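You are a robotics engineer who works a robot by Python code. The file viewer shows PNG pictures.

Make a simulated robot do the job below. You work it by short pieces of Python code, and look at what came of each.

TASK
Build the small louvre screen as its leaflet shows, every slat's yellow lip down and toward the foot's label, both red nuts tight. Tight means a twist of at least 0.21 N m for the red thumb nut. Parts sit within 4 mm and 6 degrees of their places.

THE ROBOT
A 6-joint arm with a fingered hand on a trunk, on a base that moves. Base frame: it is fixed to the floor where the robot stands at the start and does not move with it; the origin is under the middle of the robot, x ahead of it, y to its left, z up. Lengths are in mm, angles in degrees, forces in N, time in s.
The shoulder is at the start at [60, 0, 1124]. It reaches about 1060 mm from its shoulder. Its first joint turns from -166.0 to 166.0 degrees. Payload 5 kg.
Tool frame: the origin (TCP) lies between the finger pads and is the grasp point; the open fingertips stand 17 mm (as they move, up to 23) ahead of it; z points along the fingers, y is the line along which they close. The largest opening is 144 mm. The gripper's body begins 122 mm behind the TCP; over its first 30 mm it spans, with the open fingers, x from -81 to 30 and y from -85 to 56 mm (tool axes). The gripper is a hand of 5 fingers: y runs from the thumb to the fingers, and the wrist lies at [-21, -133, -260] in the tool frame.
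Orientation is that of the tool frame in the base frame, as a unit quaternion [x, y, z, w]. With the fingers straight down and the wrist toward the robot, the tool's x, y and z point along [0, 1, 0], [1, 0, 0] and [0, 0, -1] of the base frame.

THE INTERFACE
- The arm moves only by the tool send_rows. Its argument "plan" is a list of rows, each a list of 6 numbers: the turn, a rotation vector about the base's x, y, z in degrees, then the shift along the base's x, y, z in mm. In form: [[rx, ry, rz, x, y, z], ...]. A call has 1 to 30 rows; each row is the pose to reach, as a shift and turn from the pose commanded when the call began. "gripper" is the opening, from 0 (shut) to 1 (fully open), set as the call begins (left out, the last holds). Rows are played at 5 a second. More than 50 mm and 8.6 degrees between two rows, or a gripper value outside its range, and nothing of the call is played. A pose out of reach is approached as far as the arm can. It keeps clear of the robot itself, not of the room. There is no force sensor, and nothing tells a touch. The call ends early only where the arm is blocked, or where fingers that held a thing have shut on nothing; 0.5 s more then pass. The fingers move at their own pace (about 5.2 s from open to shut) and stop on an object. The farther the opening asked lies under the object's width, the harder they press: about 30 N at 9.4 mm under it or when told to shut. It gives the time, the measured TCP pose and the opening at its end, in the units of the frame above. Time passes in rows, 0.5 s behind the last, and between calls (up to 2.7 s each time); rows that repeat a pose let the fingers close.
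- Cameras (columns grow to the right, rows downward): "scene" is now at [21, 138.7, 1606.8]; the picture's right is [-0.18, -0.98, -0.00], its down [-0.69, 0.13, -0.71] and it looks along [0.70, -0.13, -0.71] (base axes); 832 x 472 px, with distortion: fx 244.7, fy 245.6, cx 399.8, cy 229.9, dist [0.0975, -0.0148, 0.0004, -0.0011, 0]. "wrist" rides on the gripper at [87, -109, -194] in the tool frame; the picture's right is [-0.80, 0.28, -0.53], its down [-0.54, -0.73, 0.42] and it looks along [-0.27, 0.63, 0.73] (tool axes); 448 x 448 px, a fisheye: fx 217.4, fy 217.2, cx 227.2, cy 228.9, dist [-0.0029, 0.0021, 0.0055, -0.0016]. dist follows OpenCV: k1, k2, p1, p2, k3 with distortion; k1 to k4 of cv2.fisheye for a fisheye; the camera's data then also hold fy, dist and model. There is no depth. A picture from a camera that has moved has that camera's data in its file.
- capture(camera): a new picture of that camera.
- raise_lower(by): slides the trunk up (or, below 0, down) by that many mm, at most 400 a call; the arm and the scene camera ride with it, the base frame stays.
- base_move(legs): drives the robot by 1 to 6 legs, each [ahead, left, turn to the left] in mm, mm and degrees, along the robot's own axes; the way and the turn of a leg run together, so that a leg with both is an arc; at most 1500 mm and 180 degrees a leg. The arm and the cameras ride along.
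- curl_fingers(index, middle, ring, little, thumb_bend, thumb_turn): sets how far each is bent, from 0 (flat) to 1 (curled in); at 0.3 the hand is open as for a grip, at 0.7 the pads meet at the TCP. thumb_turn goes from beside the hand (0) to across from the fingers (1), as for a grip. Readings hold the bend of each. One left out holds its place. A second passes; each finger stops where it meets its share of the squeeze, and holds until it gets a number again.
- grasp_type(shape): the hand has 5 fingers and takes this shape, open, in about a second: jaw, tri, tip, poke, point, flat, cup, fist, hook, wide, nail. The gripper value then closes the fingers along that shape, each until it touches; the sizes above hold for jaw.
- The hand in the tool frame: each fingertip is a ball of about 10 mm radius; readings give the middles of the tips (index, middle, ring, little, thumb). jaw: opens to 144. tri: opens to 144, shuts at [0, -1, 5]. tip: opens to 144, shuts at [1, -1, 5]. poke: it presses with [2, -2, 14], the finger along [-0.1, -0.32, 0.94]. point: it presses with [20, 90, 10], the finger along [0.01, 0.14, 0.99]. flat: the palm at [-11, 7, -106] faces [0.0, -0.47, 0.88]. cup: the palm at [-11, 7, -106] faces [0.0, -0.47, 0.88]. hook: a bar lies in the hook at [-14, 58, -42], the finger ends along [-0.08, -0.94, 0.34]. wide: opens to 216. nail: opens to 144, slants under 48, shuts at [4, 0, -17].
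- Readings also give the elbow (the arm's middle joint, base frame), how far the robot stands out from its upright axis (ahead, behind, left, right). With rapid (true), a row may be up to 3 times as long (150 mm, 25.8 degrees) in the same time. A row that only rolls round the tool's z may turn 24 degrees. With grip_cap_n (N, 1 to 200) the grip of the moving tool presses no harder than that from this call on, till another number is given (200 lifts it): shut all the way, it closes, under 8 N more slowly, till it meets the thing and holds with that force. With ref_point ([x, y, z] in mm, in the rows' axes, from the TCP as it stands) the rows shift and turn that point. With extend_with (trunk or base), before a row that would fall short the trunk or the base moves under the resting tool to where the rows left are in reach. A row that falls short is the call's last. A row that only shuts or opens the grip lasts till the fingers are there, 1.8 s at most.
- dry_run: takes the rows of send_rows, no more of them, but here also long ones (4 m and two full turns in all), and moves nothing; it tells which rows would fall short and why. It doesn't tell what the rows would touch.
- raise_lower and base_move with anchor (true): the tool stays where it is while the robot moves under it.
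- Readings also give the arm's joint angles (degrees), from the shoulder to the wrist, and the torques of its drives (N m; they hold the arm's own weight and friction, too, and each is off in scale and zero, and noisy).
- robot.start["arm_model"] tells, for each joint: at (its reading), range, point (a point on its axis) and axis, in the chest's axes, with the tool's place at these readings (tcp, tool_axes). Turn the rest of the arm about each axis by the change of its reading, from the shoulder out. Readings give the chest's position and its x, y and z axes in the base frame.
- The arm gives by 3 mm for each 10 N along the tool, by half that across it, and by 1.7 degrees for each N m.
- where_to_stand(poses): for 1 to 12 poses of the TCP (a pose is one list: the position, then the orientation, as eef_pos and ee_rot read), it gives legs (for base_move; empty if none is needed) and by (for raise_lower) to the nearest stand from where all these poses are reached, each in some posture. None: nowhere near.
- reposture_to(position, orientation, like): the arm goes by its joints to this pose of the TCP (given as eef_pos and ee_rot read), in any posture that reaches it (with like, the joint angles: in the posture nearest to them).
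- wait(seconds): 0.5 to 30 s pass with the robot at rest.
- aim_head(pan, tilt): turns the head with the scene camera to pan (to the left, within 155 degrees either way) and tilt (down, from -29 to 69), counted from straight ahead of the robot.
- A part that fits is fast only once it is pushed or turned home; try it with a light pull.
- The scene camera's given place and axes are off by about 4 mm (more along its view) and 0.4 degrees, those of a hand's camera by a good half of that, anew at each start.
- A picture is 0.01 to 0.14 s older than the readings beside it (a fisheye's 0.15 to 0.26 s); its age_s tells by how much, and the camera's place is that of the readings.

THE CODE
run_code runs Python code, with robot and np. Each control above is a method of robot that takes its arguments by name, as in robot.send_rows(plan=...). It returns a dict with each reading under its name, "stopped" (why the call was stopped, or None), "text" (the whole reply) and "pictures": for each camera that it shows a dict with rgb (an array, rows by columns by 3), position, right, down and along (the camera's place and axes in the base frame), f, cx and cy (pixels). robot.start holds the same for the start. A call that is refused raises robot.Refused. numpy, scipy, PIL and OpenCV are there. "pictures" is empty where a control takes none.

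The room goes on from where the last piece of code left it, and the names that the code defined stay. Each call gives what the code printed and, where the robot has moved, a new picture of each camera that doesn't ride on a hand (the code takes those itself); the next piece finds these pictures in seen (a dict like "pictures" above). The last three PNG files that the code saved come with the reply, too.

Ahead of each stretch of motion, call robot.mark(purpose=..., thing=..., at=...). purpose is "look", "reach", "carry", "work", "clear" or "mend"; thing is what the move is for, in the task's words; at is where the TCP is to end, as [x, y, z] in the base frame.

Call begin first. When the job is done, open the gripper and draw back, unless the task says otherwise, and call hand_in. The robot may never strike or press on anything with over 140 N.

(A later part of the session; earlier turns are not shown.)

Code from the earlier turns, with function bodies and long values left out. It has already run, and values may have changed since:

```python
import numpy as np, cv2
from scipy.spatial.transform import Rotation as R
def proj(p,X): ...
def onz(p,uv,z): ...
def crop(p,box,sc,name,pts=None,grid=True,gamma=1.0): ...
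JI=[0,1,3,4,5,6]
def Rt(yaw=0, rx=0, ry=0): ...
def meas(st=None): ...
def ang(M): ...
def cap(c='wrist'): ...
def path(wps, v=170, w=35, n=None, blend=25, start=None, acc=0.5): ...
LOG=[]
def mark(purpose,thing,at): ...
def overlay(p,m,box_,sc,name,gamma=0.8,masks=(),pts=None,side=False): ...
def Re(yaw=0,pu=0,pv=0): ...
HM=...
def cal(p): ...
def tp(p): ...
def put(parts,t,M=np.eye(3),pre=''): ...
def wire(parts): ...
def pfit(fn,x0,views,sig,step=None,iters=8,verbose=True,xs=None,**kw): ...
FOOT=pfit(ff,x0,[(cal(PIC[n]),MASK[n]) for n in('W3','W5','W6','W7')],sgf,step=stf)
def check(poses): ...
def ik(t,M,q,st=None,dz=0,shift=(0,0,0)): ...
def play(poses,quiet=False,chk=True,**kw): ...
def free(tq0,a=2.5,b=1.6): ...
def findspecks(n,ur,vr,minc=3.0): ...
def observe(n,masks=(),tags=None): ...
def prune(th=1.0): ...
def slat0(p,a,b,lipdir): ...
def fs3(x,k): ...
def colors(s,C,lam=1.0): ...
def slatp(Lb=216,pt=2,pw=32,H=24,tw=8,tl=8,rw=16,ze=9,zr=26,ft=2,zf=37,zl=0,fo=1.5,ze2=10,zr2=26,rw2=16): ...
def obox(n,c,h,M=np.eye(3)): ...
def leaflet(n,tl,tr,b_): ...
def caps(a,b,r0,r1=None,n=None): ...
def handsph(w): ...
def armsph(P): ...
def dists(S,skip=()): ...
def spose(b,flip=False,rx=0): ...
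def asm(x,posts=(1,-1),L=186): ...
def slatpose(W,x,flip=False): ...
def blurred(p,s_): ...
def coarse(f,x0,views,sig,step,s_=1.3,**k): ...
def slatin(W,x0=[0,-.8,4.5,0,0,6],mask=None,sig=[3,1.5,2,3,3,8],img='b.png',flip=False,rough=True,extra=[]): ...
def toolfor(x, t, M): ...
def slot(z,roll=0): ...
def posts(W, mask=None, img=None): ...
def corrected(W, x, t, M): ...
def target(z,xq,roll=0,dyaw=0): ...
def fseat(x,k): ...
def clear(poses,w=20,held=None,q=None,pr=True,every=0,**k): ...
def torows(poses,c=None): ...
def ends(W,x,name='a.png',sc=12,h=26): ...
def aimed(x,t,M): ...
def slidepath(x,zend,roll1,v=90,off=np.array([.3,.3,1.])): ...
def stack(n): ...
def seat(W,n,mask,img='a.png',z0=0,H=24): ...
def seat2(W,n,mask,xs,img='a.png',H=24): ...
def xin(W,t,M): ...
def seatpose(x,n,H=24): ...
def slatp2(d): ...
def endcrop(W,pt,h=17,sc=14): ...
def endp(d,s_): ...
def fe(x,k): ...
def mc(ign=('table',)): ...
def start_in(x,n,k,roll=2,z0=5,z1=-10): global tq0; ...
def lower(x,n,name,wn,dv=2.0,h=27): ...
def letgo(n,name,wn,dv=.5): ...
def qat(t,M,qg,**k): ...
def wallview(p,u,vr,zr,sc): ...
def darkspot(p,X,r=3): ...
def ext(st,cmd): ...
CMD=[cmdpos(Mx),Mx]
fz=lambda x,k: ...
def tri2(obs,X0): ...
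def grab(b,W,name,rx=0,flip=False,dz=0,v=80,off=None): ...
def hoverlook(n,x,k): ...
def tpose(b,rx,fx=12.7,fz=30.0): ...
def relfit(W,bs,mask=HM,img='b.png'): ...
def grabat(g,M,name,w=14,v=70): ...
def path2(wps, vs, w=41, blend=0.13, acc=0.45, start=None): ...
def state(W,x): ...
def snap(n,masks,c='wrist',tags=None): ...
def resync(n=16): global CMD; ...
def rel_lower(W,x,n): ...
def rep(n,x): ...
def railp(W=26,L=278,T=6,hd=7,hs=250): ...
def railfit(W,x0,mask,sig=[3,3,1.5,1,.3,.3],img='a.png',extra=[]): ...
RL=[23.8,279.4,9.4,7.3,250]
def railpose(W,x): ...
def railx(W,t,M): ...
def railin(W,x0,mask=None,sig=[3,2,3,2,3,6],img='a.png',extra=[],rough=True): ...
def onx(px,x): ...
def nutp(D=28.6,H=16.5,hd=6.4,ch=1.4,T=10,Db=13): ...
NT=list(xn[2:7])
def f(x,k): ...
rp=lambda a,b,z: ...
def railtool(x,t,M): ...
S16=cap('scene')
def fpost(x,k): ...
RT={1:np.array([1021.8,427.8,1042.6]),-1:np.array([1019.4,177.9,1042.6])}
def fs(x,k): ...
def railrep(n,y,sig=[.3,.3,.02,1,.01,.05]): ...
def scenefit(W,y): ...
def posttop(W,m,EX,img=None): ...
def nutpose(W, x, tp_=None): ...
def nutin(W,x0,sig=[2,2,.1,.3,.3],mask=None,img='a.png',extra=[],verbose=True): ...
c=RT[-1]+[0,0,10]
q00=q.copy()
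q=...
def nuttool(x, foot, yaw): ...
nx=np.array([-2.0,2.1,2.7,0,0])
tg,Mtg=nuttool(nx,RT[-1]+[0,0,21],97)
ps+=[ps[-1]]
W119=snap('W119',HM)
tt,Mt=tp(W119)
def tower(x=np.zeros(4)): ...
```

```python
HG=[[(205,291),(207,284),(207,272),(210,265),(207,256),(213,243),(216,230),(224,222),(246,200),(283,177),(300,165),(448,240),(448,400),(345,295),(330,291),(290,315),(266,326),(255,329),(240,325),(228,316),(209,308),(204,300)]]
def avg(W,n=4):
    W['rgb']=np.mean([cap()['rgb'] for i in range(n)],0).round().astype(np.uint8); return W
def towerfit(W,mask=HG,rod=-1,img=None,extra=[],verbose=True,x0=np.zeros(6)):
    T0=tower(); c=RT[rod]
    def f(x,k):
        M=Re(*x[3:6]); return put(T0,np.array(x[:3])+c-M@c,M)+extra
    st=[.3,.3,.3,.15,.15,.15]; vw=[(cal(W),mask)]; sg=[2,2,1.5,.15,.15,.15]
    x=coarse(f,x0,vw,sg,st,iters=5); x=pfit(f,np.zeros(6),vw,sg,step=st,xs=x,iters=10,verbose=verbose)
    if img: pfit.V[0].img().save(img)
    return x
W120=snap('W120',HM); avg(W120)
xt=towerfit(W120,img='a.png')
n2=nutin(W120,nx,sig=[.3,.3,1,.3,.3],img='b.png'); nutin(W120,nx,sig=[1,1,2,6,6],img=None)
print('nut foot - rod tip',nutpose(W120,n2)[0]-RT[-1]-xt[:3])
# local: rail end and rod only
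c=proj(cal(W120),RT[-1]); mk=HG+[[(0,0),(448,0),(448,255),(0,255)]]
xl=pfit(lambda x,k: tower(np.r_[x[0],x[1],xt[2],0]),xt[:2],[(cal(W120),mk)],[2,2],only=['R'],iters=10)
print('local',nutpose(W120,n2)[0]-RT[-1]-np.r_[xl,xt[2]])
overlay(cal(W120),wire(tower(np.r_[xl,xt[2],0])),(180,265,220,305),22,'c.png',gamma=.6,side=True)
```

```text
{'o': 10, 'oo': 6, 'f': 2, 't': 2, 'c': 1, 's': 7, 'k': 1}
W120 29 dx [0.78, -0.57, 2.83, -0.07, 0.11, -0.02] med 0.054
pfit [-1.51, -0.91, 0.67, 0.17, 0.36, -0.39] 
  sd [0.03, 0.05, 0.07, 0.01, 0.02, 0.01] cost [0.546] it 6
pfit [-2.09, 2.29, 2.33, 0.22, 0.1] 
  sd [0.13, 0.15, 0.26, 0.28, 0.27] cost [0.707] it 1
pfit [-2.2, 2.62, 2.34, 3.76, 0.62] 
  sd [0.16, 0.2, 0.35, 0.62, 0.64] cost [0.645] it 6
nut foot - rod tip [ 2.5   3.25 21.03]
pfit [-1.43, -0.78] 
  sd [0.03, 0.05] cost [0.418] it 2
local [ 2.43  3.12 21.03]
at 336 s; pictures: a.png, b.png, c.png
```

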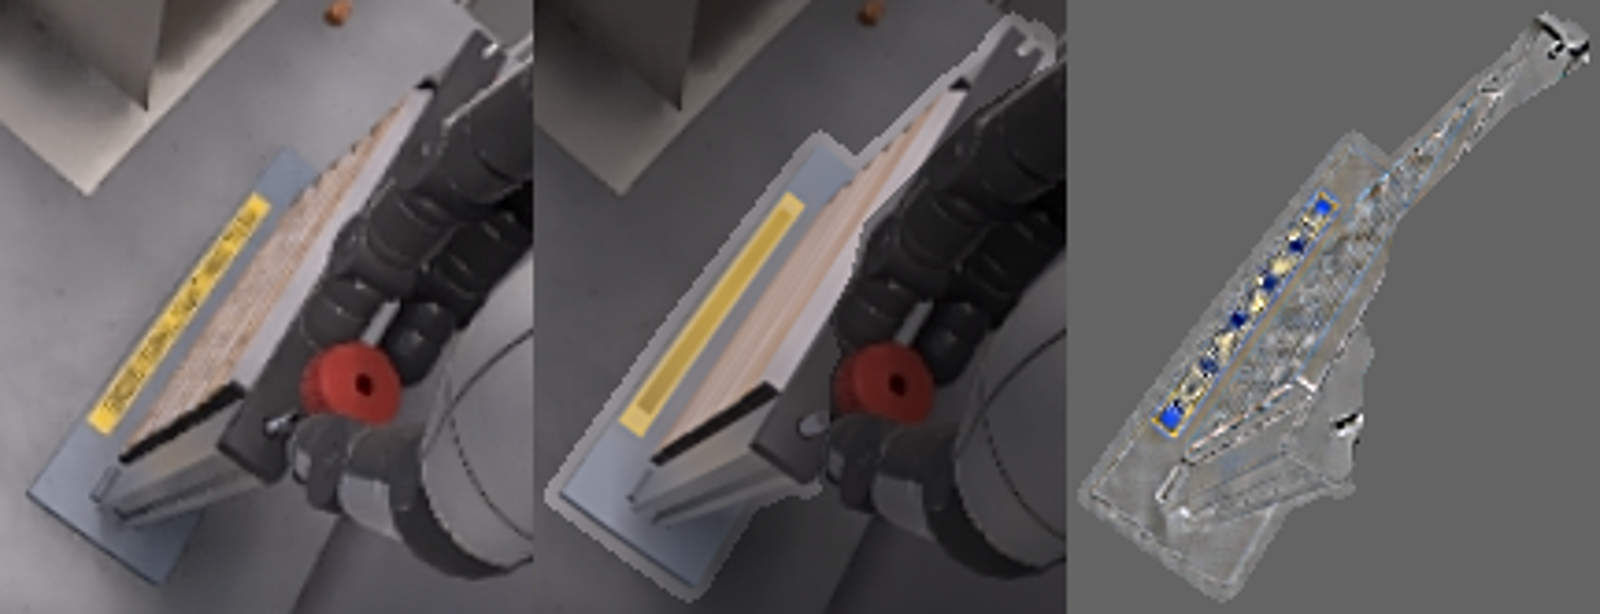

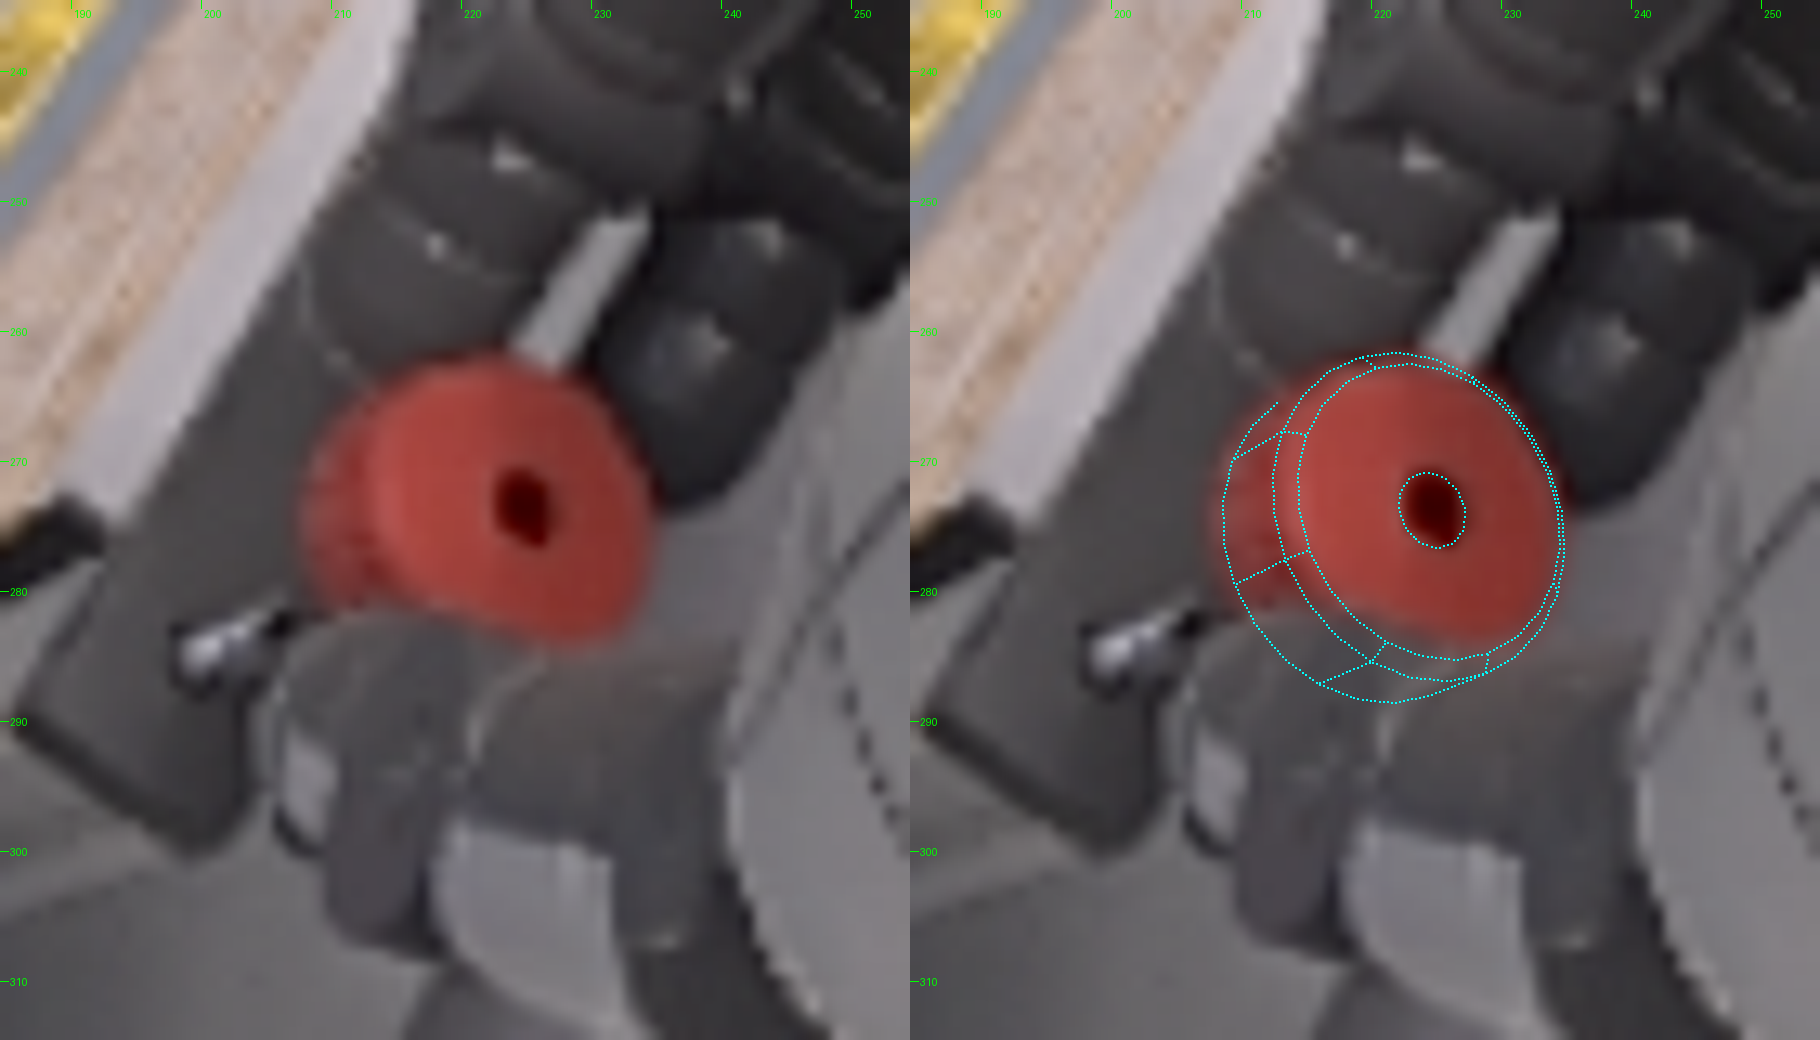

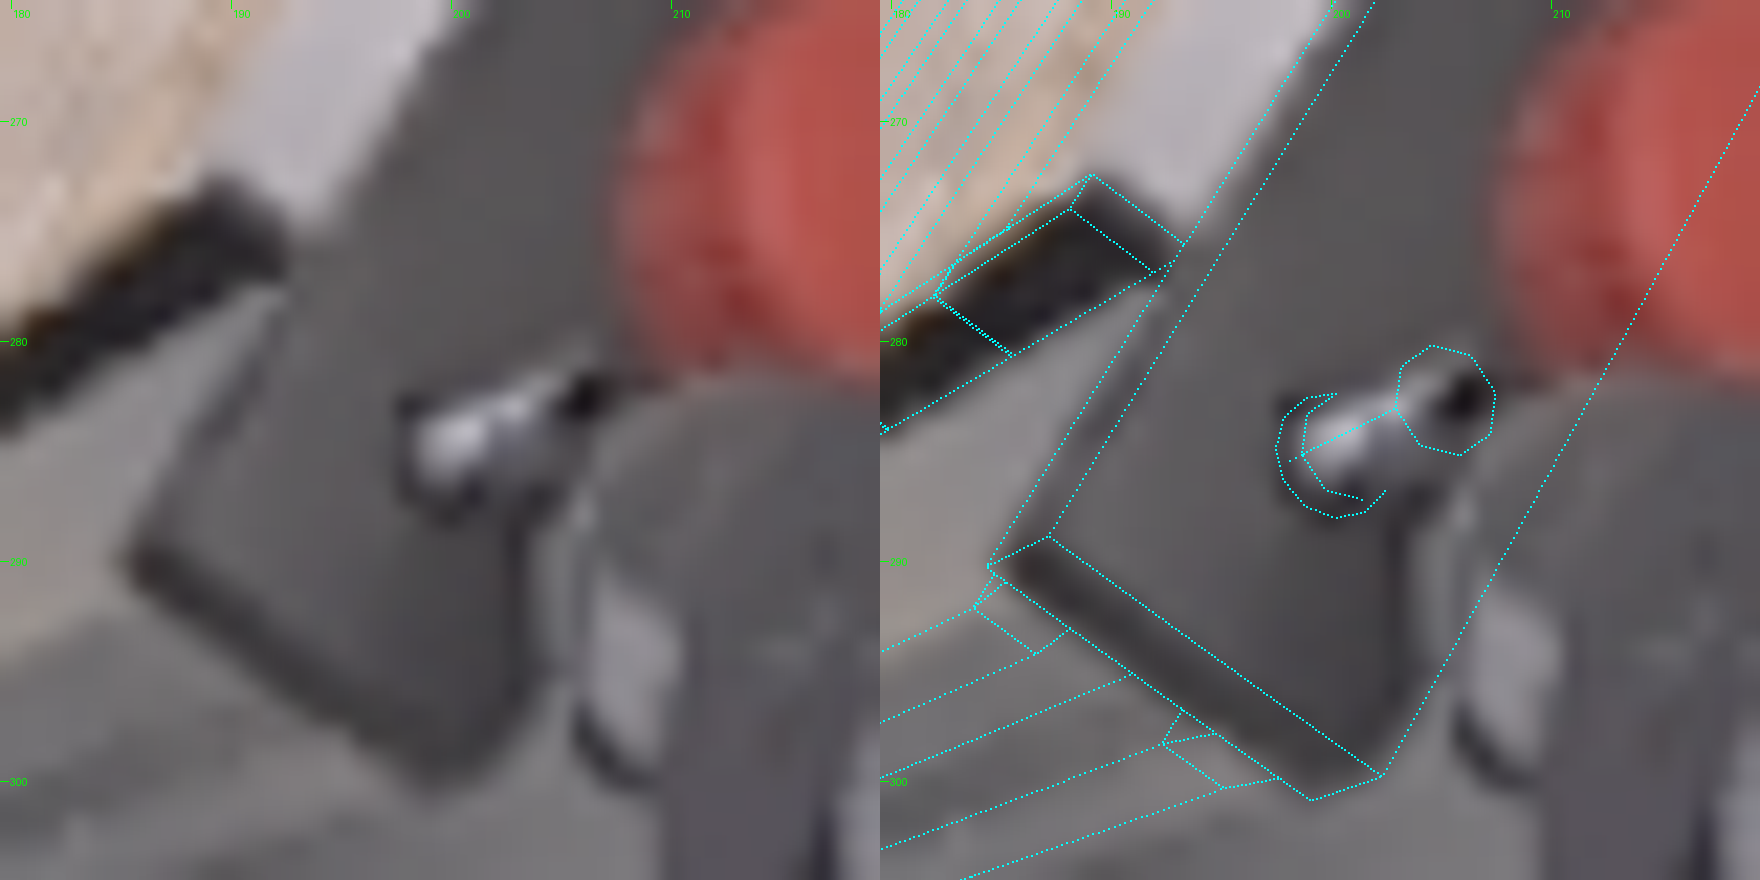

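```python
def sceneavg(n=5):
    S=dict(S16); S['rgb']=np.mean([cap('scene')['rgb'] for i in range(n)],0).round().astype(np.uint8); return S
Sb=sceneavg(); cS=cal(Sb)
nf,Mf=nutpose(W120,n2)
print(proj(cS,np.array([RT[-1],RT[-1]-[0,0,7],RT[-1]+[0,0,39.5]])))
a=Sb['rgb'].astype(float).mean(2)
def cen(a,x0,x1,y0,y1,sg=1):
    b=sg*a[y0:y1+1,x0:x1+1]; b=np.maximum(b-np.median(b),0)**1.5; Y,X=np.mgrid[y0:y1+1,x0:x1+1]; return np.array([(b*X).sum(),(b*Y).sum()])/b.sum()
pr_=cen(a,322,328,185,192); ph=cen(a,319,323,175,178,-1); print(pr_,ph)
print('rod',onz(cS,pr_,1035.5),'hole',onz(cS,ph,1042.6+39.5))
HS3=[[(285,160),(312,172),(317,177),(323,182),(323,186),(285,186)],[(324,150),(340,150),(332,179),(327.5,178),(324.5,174)],[(300,185.5),(345,185.5),(345,200),(300,200)]]
x=pfit(lambda x,k: put(nutp(*NT),RT[-1]+[x[0],x[1],22]),[0,0],[(cS,HS3)],[4,4],step=[1,1],iters=12)
overlay(cS,wire(put(nutp(*NT),RT[-1]+[x[0],x[1],22])+tower()),(308,168,338,198),30,'a.png',gamma=.7,side=True)
```

```text
[[324.6  186.51]
 [325.13 188.13]
 [321.47 176.93]]
[325.24 188.48] [320.94 176.64]
rod [1017.74  178.27 1035.5 ] hole [1021.54  178.68 1082.1 ]
pfit [0.73, 0.69] 
  sd [0.46, 0.5] cost [0.435] it 3
at 336 s; pictures: a.png
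```

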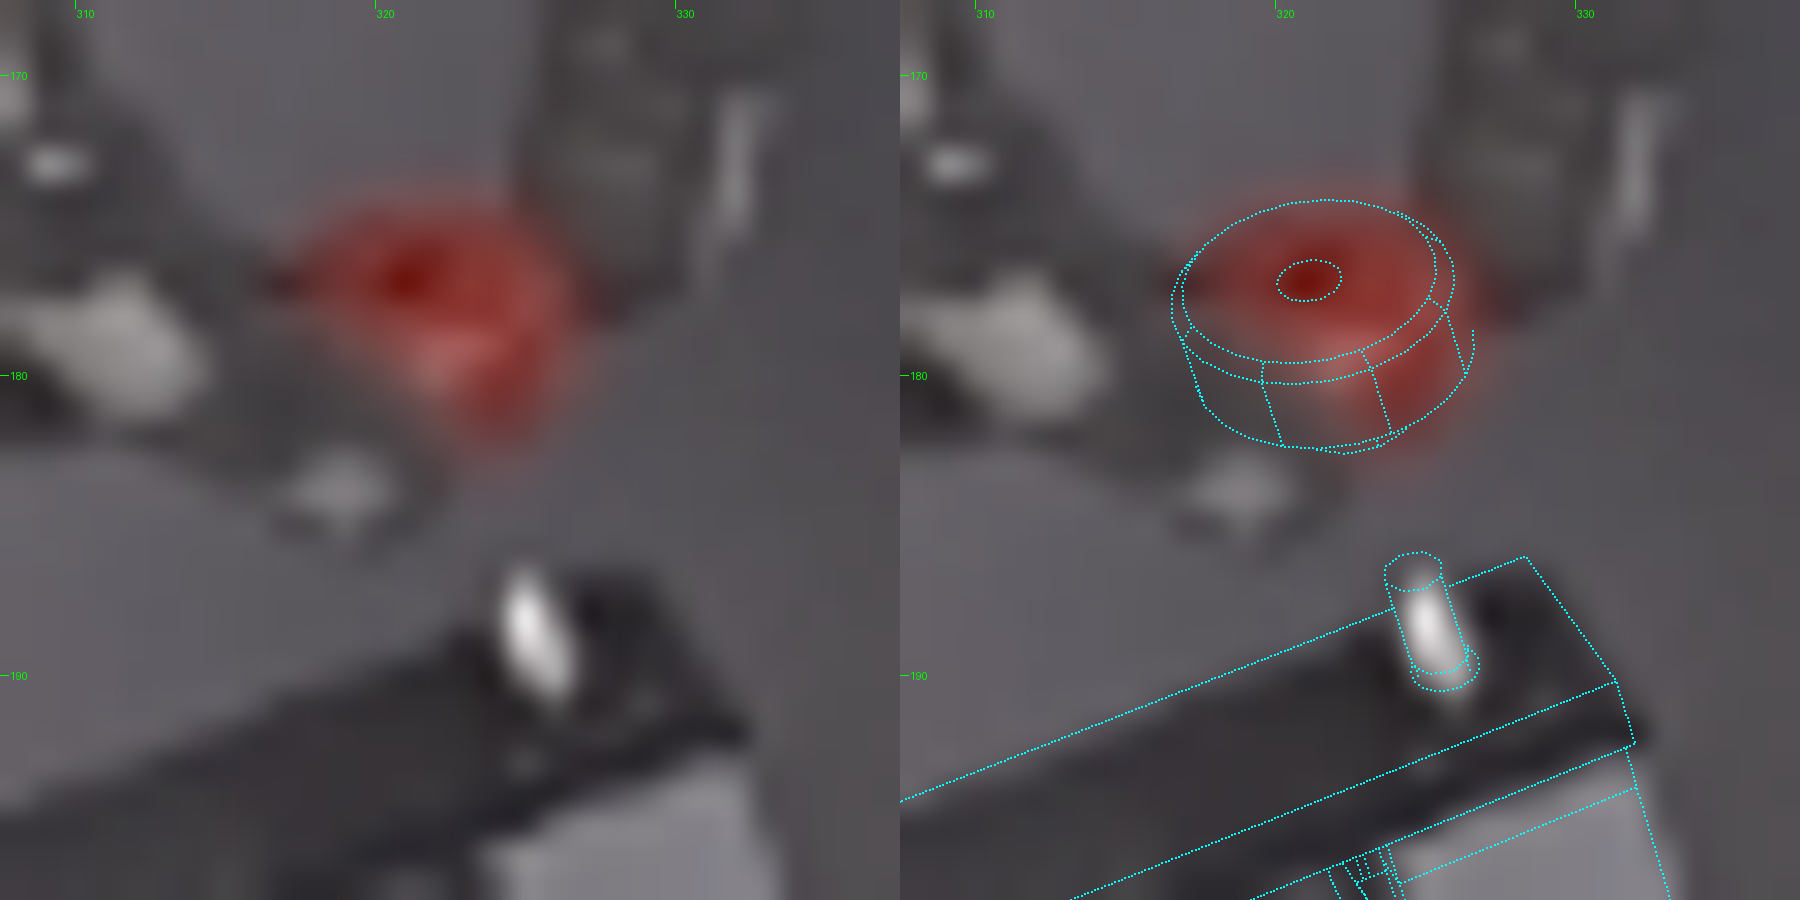

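```python
def nutrep(n,x,rod=-1,dz=-1.0,sig=[.3,.3,1,.3,.3],img=True,mask=None):
    W=snap(n,HM); avg(W,3); x=nutin(W,x,sig=sig,img=None,verbose=False); c=proj(cal(W),RT[rod]-[0,0,18]); r_=32
    mk=(mask or HG)+[[(0,0),(448,0),(448,c[1]-r_),(0,c[1]-r_)],[(0,0),(c[0]-r_,0),(c[0]-r_,448),(0,448)],[(0,448),(448,448),(448,c[1]+r_),(0,c[1]+r_)]]
    f=lambda y,k: tower(np.r_[y[0],y[1],dz,0]); vw=[(cal(W),mk)]
    xl=coarse(f,[0,0],vw,[2,2],[.3,.3],iters=6,only=['R']); xl=pfit(f,[0,0],vw,[2,2],xs=xl,only=['R'],iters=10,verbose=False)
    print('  nut',x.round(2),'frame',xl.round(2),pfit.sd.round(2),pfit.cost,'foot - tip',(nutpose(W,x)[0]-RT[rod]-np.r_[xl,dz]).round(2),'pic-cmd',(tp(W)[0]-CMD[0]).round(2),'read-cmd',(meas()[0]-CMD[0]).round(2))
    if img: overlay(cal(W),wire(f(xl,0)+put(nutp(*NT),*nutpose(W,x),'N')),(180,235,255,315),12,'a.png',gamma=.6,side=True)
    return W,x
c0=[CMD[0].copy(),CMD[1].copy()]
ps=path([(c0[0]+[-1.8,-1.8,-7],None),(c0[0]+[-1.8,-1.8,-20],None)],v=35,acc=.3,blend=3); play(ps+[ps[-1]])
W121,n3=nutrep('W121',nx)
Sb=sceneavg(); overlay(cal(Sb),wire(put(nutp(*NT),RT[-1]+[-2,-.8,2.8])+tower([-2,-.8,0,0])),(308,168,338,198),30,'b.png',gamma=.7,side=True)
```

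```text
t 337.4 pos [1016.65  173.85 1064.3 ] ang [97.09, -0.22, 0.13] cmd [1015.87  173.77 1063.88] [97.0, 0.0, 0.0] w 19.6 stop None
  q [14.3, 33.4, 0.0, 72.2, -1.3, 109.7, -152.0] tq [2.68, -32.24, 0.78, -16.26, 2.02, 1.63, -0.31] chest z 1124.3
  tips [[13.0, 17.9, 4.9], [-12.9, 19.5, 5.2], [-33.8, -5.7, -92.4], [-52.4, -7.8, -101.1], [0.0, -18.9, 3.7]] [0.66, 0.65, 1.0, 1.0, 0.65, 1.0]
{'o': 9, 'oo': 6, 'f': 2, 't': 2, 'c': 1, 's': 8, 'k': 1}
W121 29 dx [0.16, -0.89, 2.46, -0.16, 0.02, 0.03] med 0.047
  nut [-2.08  2.37  2.85  0.1   0.18] frame [-0.8 -0.3] [0.04 0.06] [0.468] foot - tip [-0.37 -0.45  1.28] pic-cmd [ 0.67  0.79 -0.56] read-cmd [0.77 0.08 0.42]
at 337 s; pictures: scene, a.png, b.png
```

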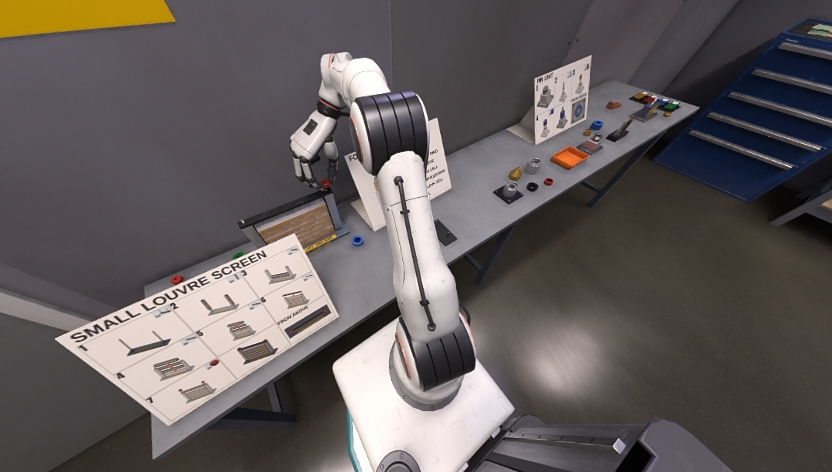

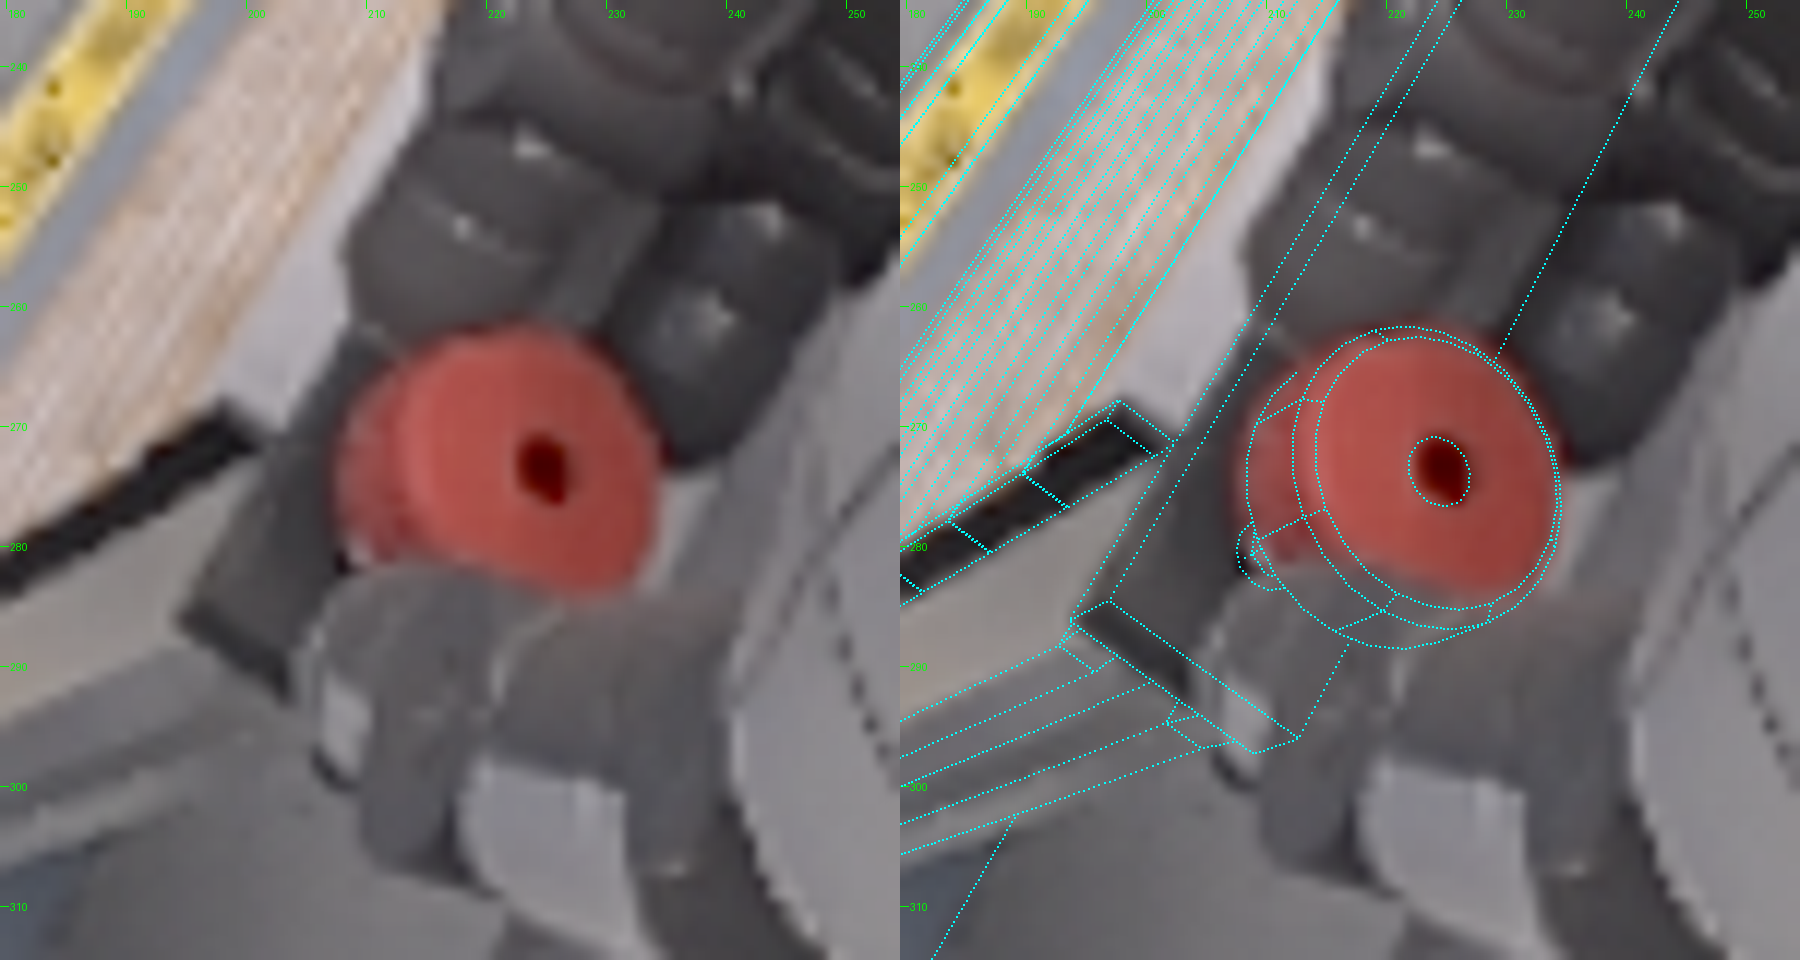

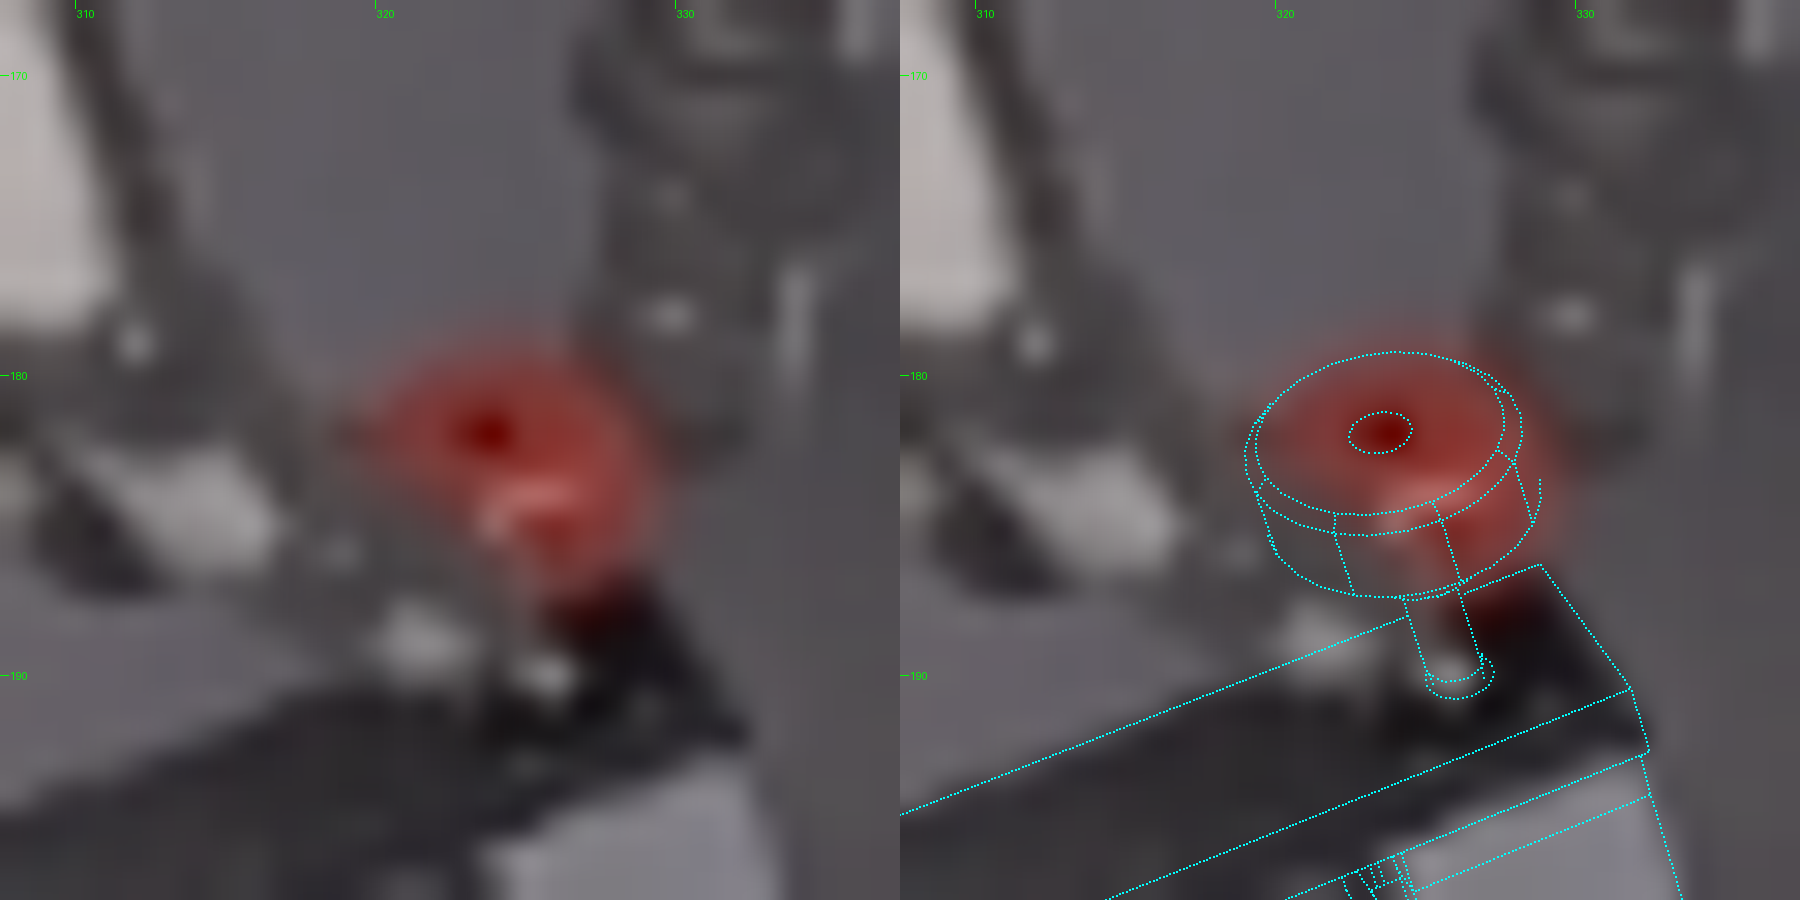

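```python
c0=[CMD[0].copy(),CMD[1].copy()]
play([(c0[0]+[.4,.6,-z],c0[1]) for z in(.7,2.2,3.8,5,5)])
W122,n4=nutrep('W122',n3)
Sb=sceneavg(); overlay(cal(Sb),wire(put(nutp(*NT),RT[-1]+[-2,-.8,-2.2])+tower([-2,-.8,0,0])),(308,168,338,198),30,'b.png',gamma=.7,side=True)
```

```text
t 338.5 pos [1017.24  174.32 1061.  ] ang [96.98, -0.22, 0.13] cmd [1016.27  174.37 1058.88] [97.0, 0.0, 0.0] w 19.8 stop None
  q [14.2, 33.5, 0.0, 72.5, -1.0, 109.2, -151.9] tq [1.57, -29.51, 0.32, -15.3, 1.88, 1.41, -0.36] chest z 1124.4
  tips [[13.0, 17.9, 4.9], [-12.9, 19.5, 5.2], [-33.8, -5.7, -92.4], [-52.4, -7.8, -101.1], [0.0, -21.2, 3.8]] [0.66, 0.65, 1.0, 1.0, 0.64, 1.0]
{'o': 9, 'oo': 6, 'f': 2, 't': 2, 'c': 1, 's': 6, 'k': 1}
W122 27 dx [0.6, -0.68, 1.56, -0.18, -0.01, -0.02] med 0.043
  nut [-2.26  2.71  3.01  0.31  0.29] frame [-0.87 -0.37] [0.05 0.08] [0.454] foot - tip [-0.56 -0.01 -1.28] pic-cmd [-0.11  0.24  2.02] read-cmd [ 0.97 -0.05  2.12]
at 339 s; pictures: scene, a.png, b.png
```

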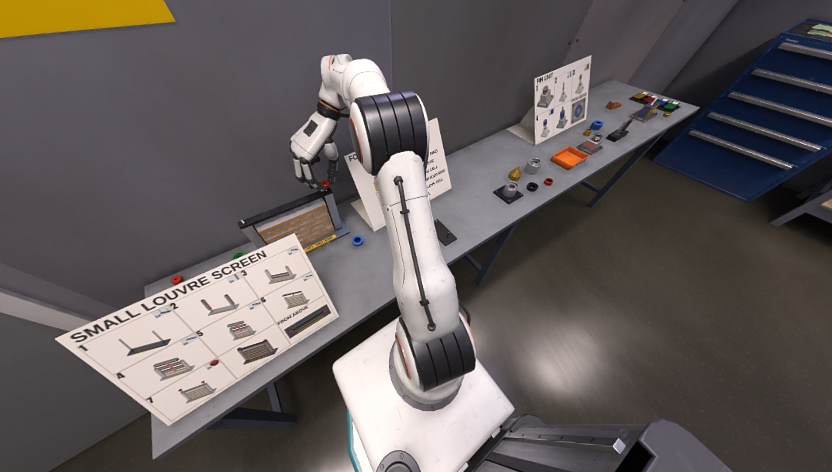

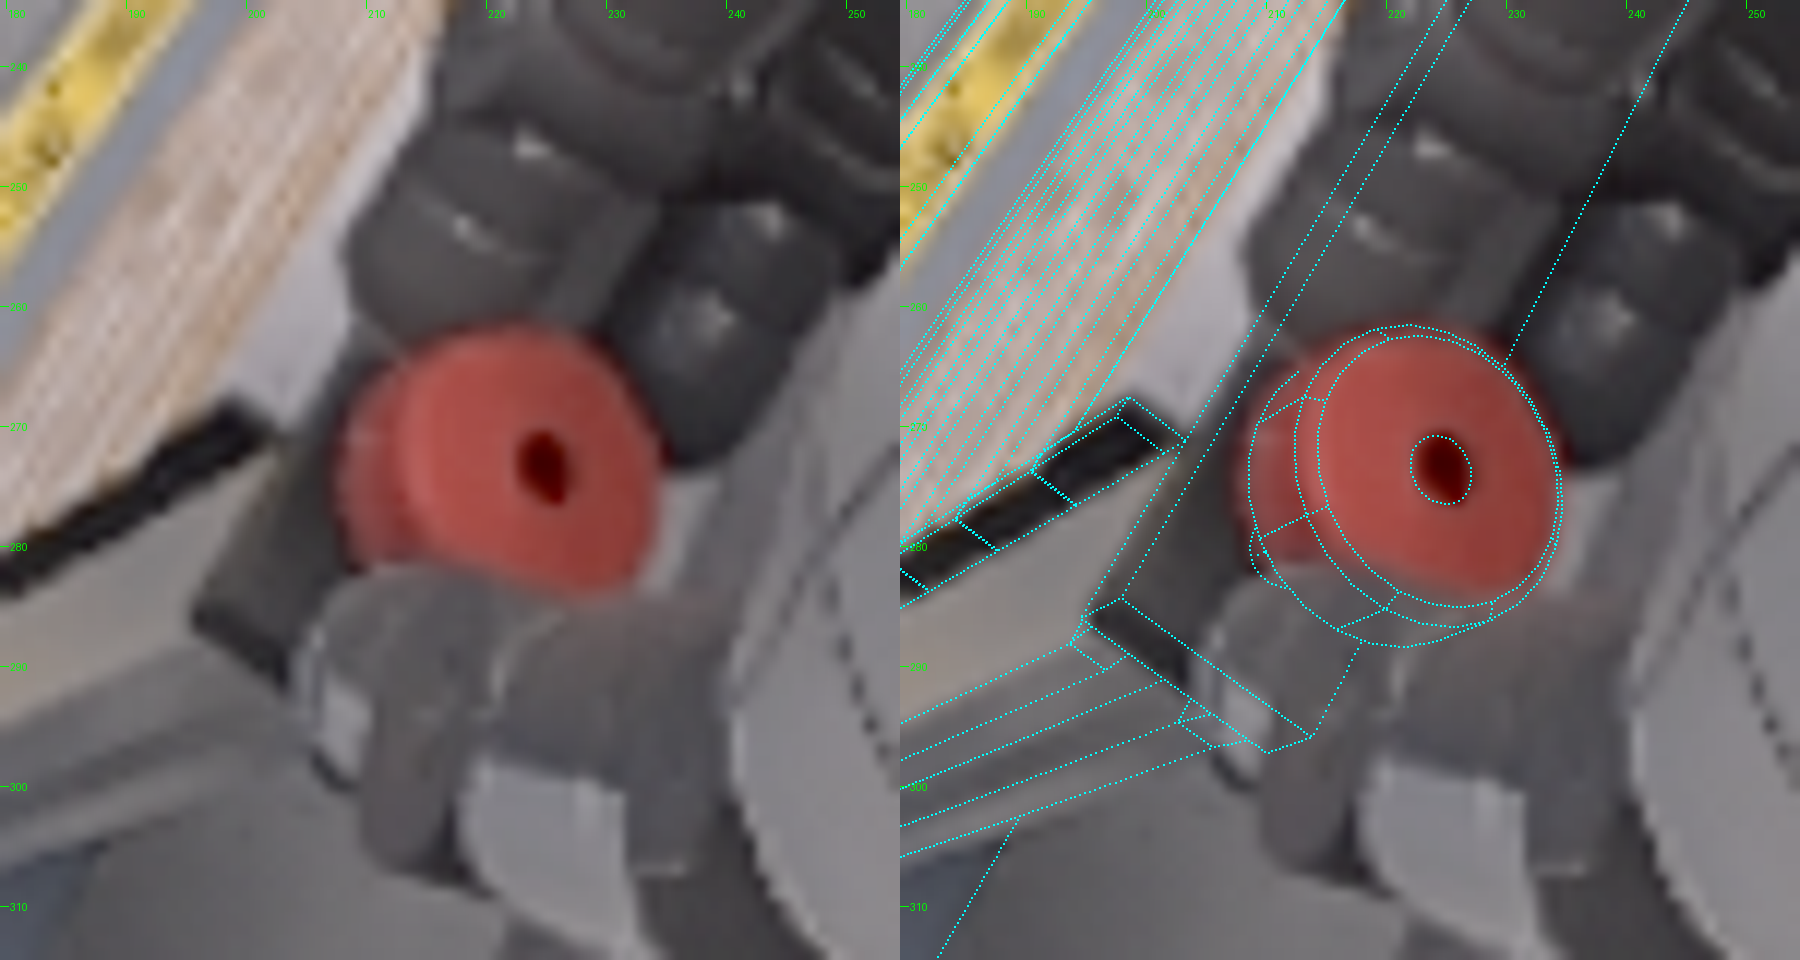

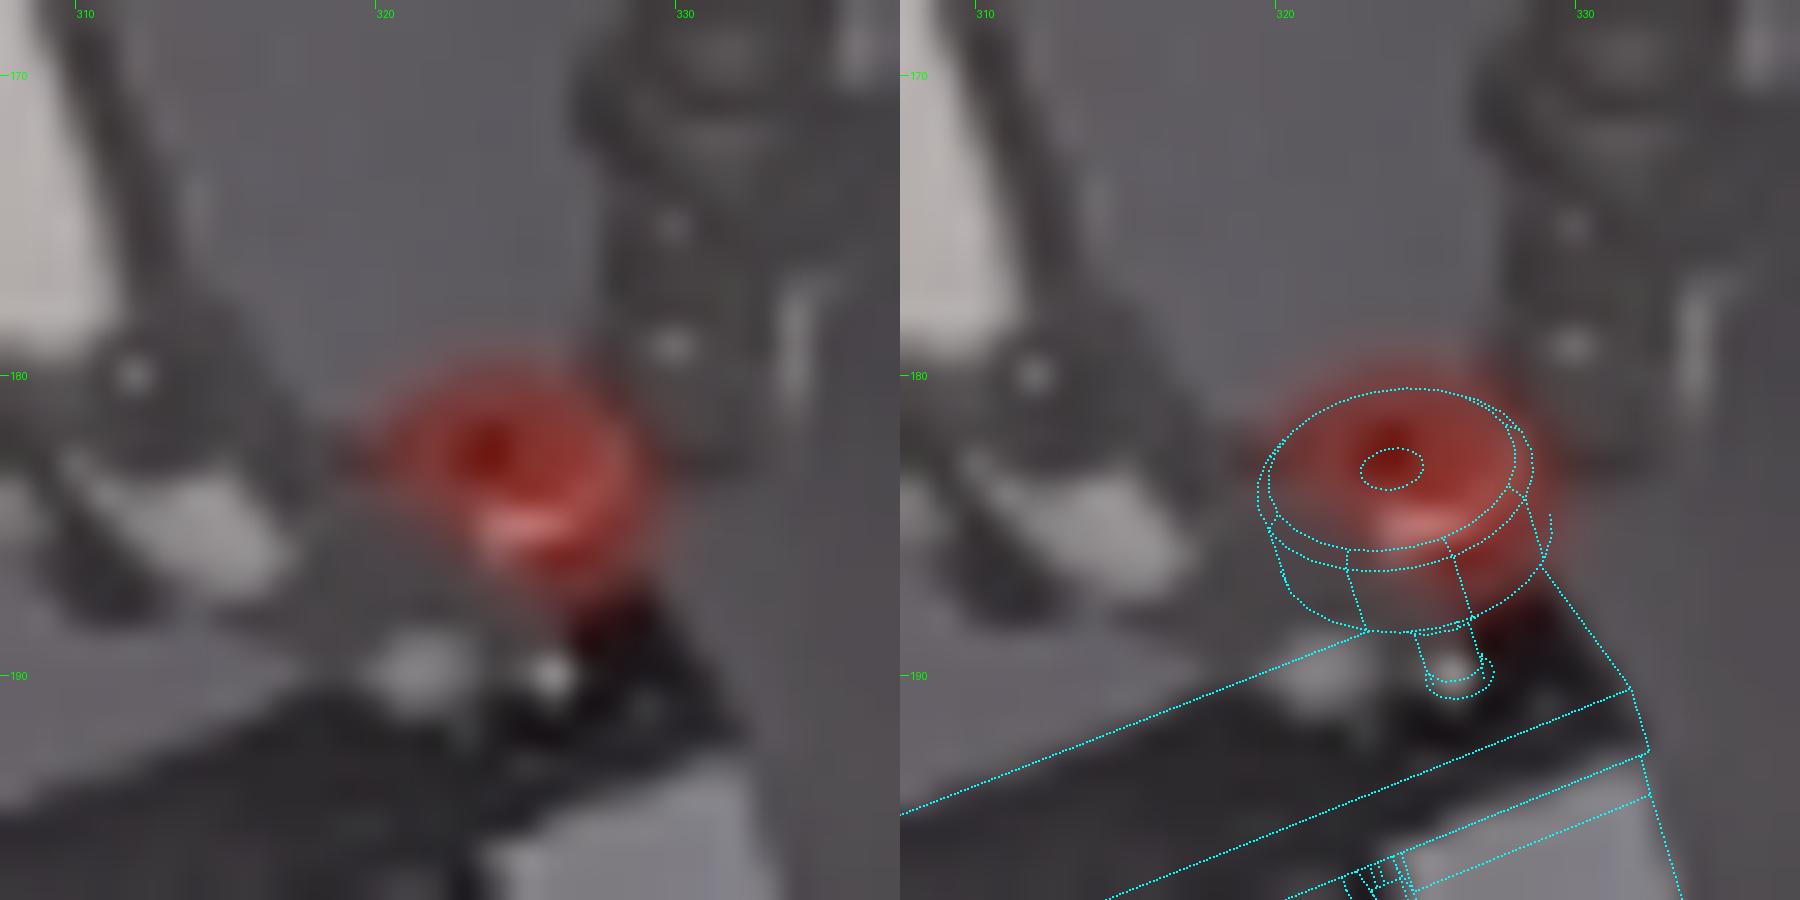

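```python
NC=np.array([-2.1,2.4,0]); CY={97:[1018.4,177.0],0:[1018.9,178.0],-85:[1019.5,178.0]}
def axpose(y,z):
    ks=sorted(CY); c=[np.interp(y,ks,[CY[k][i] for k in ks]) for i in(0,1)]; M=Rt(y); return np.r_[c,z]-M@NC,M
def sweep(y0,y1,z0,z1,w=41,acc=.4):
    T=abs(y1-y0)/w; ta=min(acc,T); Tt=T+ta; n=int(np.ceil(Tt*5)); x=np.arange(1,n+1)/n*Tt
    s_=np.where(x<ta,x*x/2/ta,np.where(x>Tt-ta,T-(Tt-x)**2/2/ta,x-ta/2))/T
    return [axpose(y0+(y1-y0)*k,z0+(z1-z0)*k) for k in s_]
mark('work','first red nut',axpose(-85,1049)[0])
play(sweep(97,0,1058.9,1058.5))
W123,n5=nutrep('W123',n4,dz=0,sig=[.5,.5,1,1,1])
crop(W123,(60,150,340,380),6,'b.png',gamma=.7)
```

```text
t 341.6 pos [1017.22  180.22 1059.  ] ang [0.05, -0.12, 0.34] cmd [1016.5  180.1 1058.5] [0.0, 0.0, 0.0] w 19.5 stop None
  q [5.7, 3.6, 0.0, 114.1, 1.6, 29.5, -20.5] tq [0.59, -22.99, -0.02, -18.05, 0.25, -1.34, -0.3] chest z 1124.3
  tips [[12.4, 18.2, 4.4], [-12.9, 19.5, 5.2], [-33.8, -5.7, -92.4], [-52.4, -7.8, -101.1], [0.1, -20.4, 4.5]] [0.66, 0.64, 1.0, 1.0, 0.65, 1.0]
{'o': 56, 'oo': 23, 'f': 2, 't': 1, 'h': 1, 'c': 1, 's': 14, 'k': 1}
W123 99 dx [1.57, 1.03, 0.08, 0.48, -0.6, -1.01] med 0.04
  nut [-2.26  2.26  2.24  0.37 -0.03] frame [-0.71 -0.13] [0.04 0.09] [0.109] foot - tip [ 0.69 -0.21 -4.7 ] pic-cmd [ 0.68 -0.38 -0.77] read-cmd [0.72 0.12 0.5 ]
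at 342 s; pictures: scene, a.png, b.png
```

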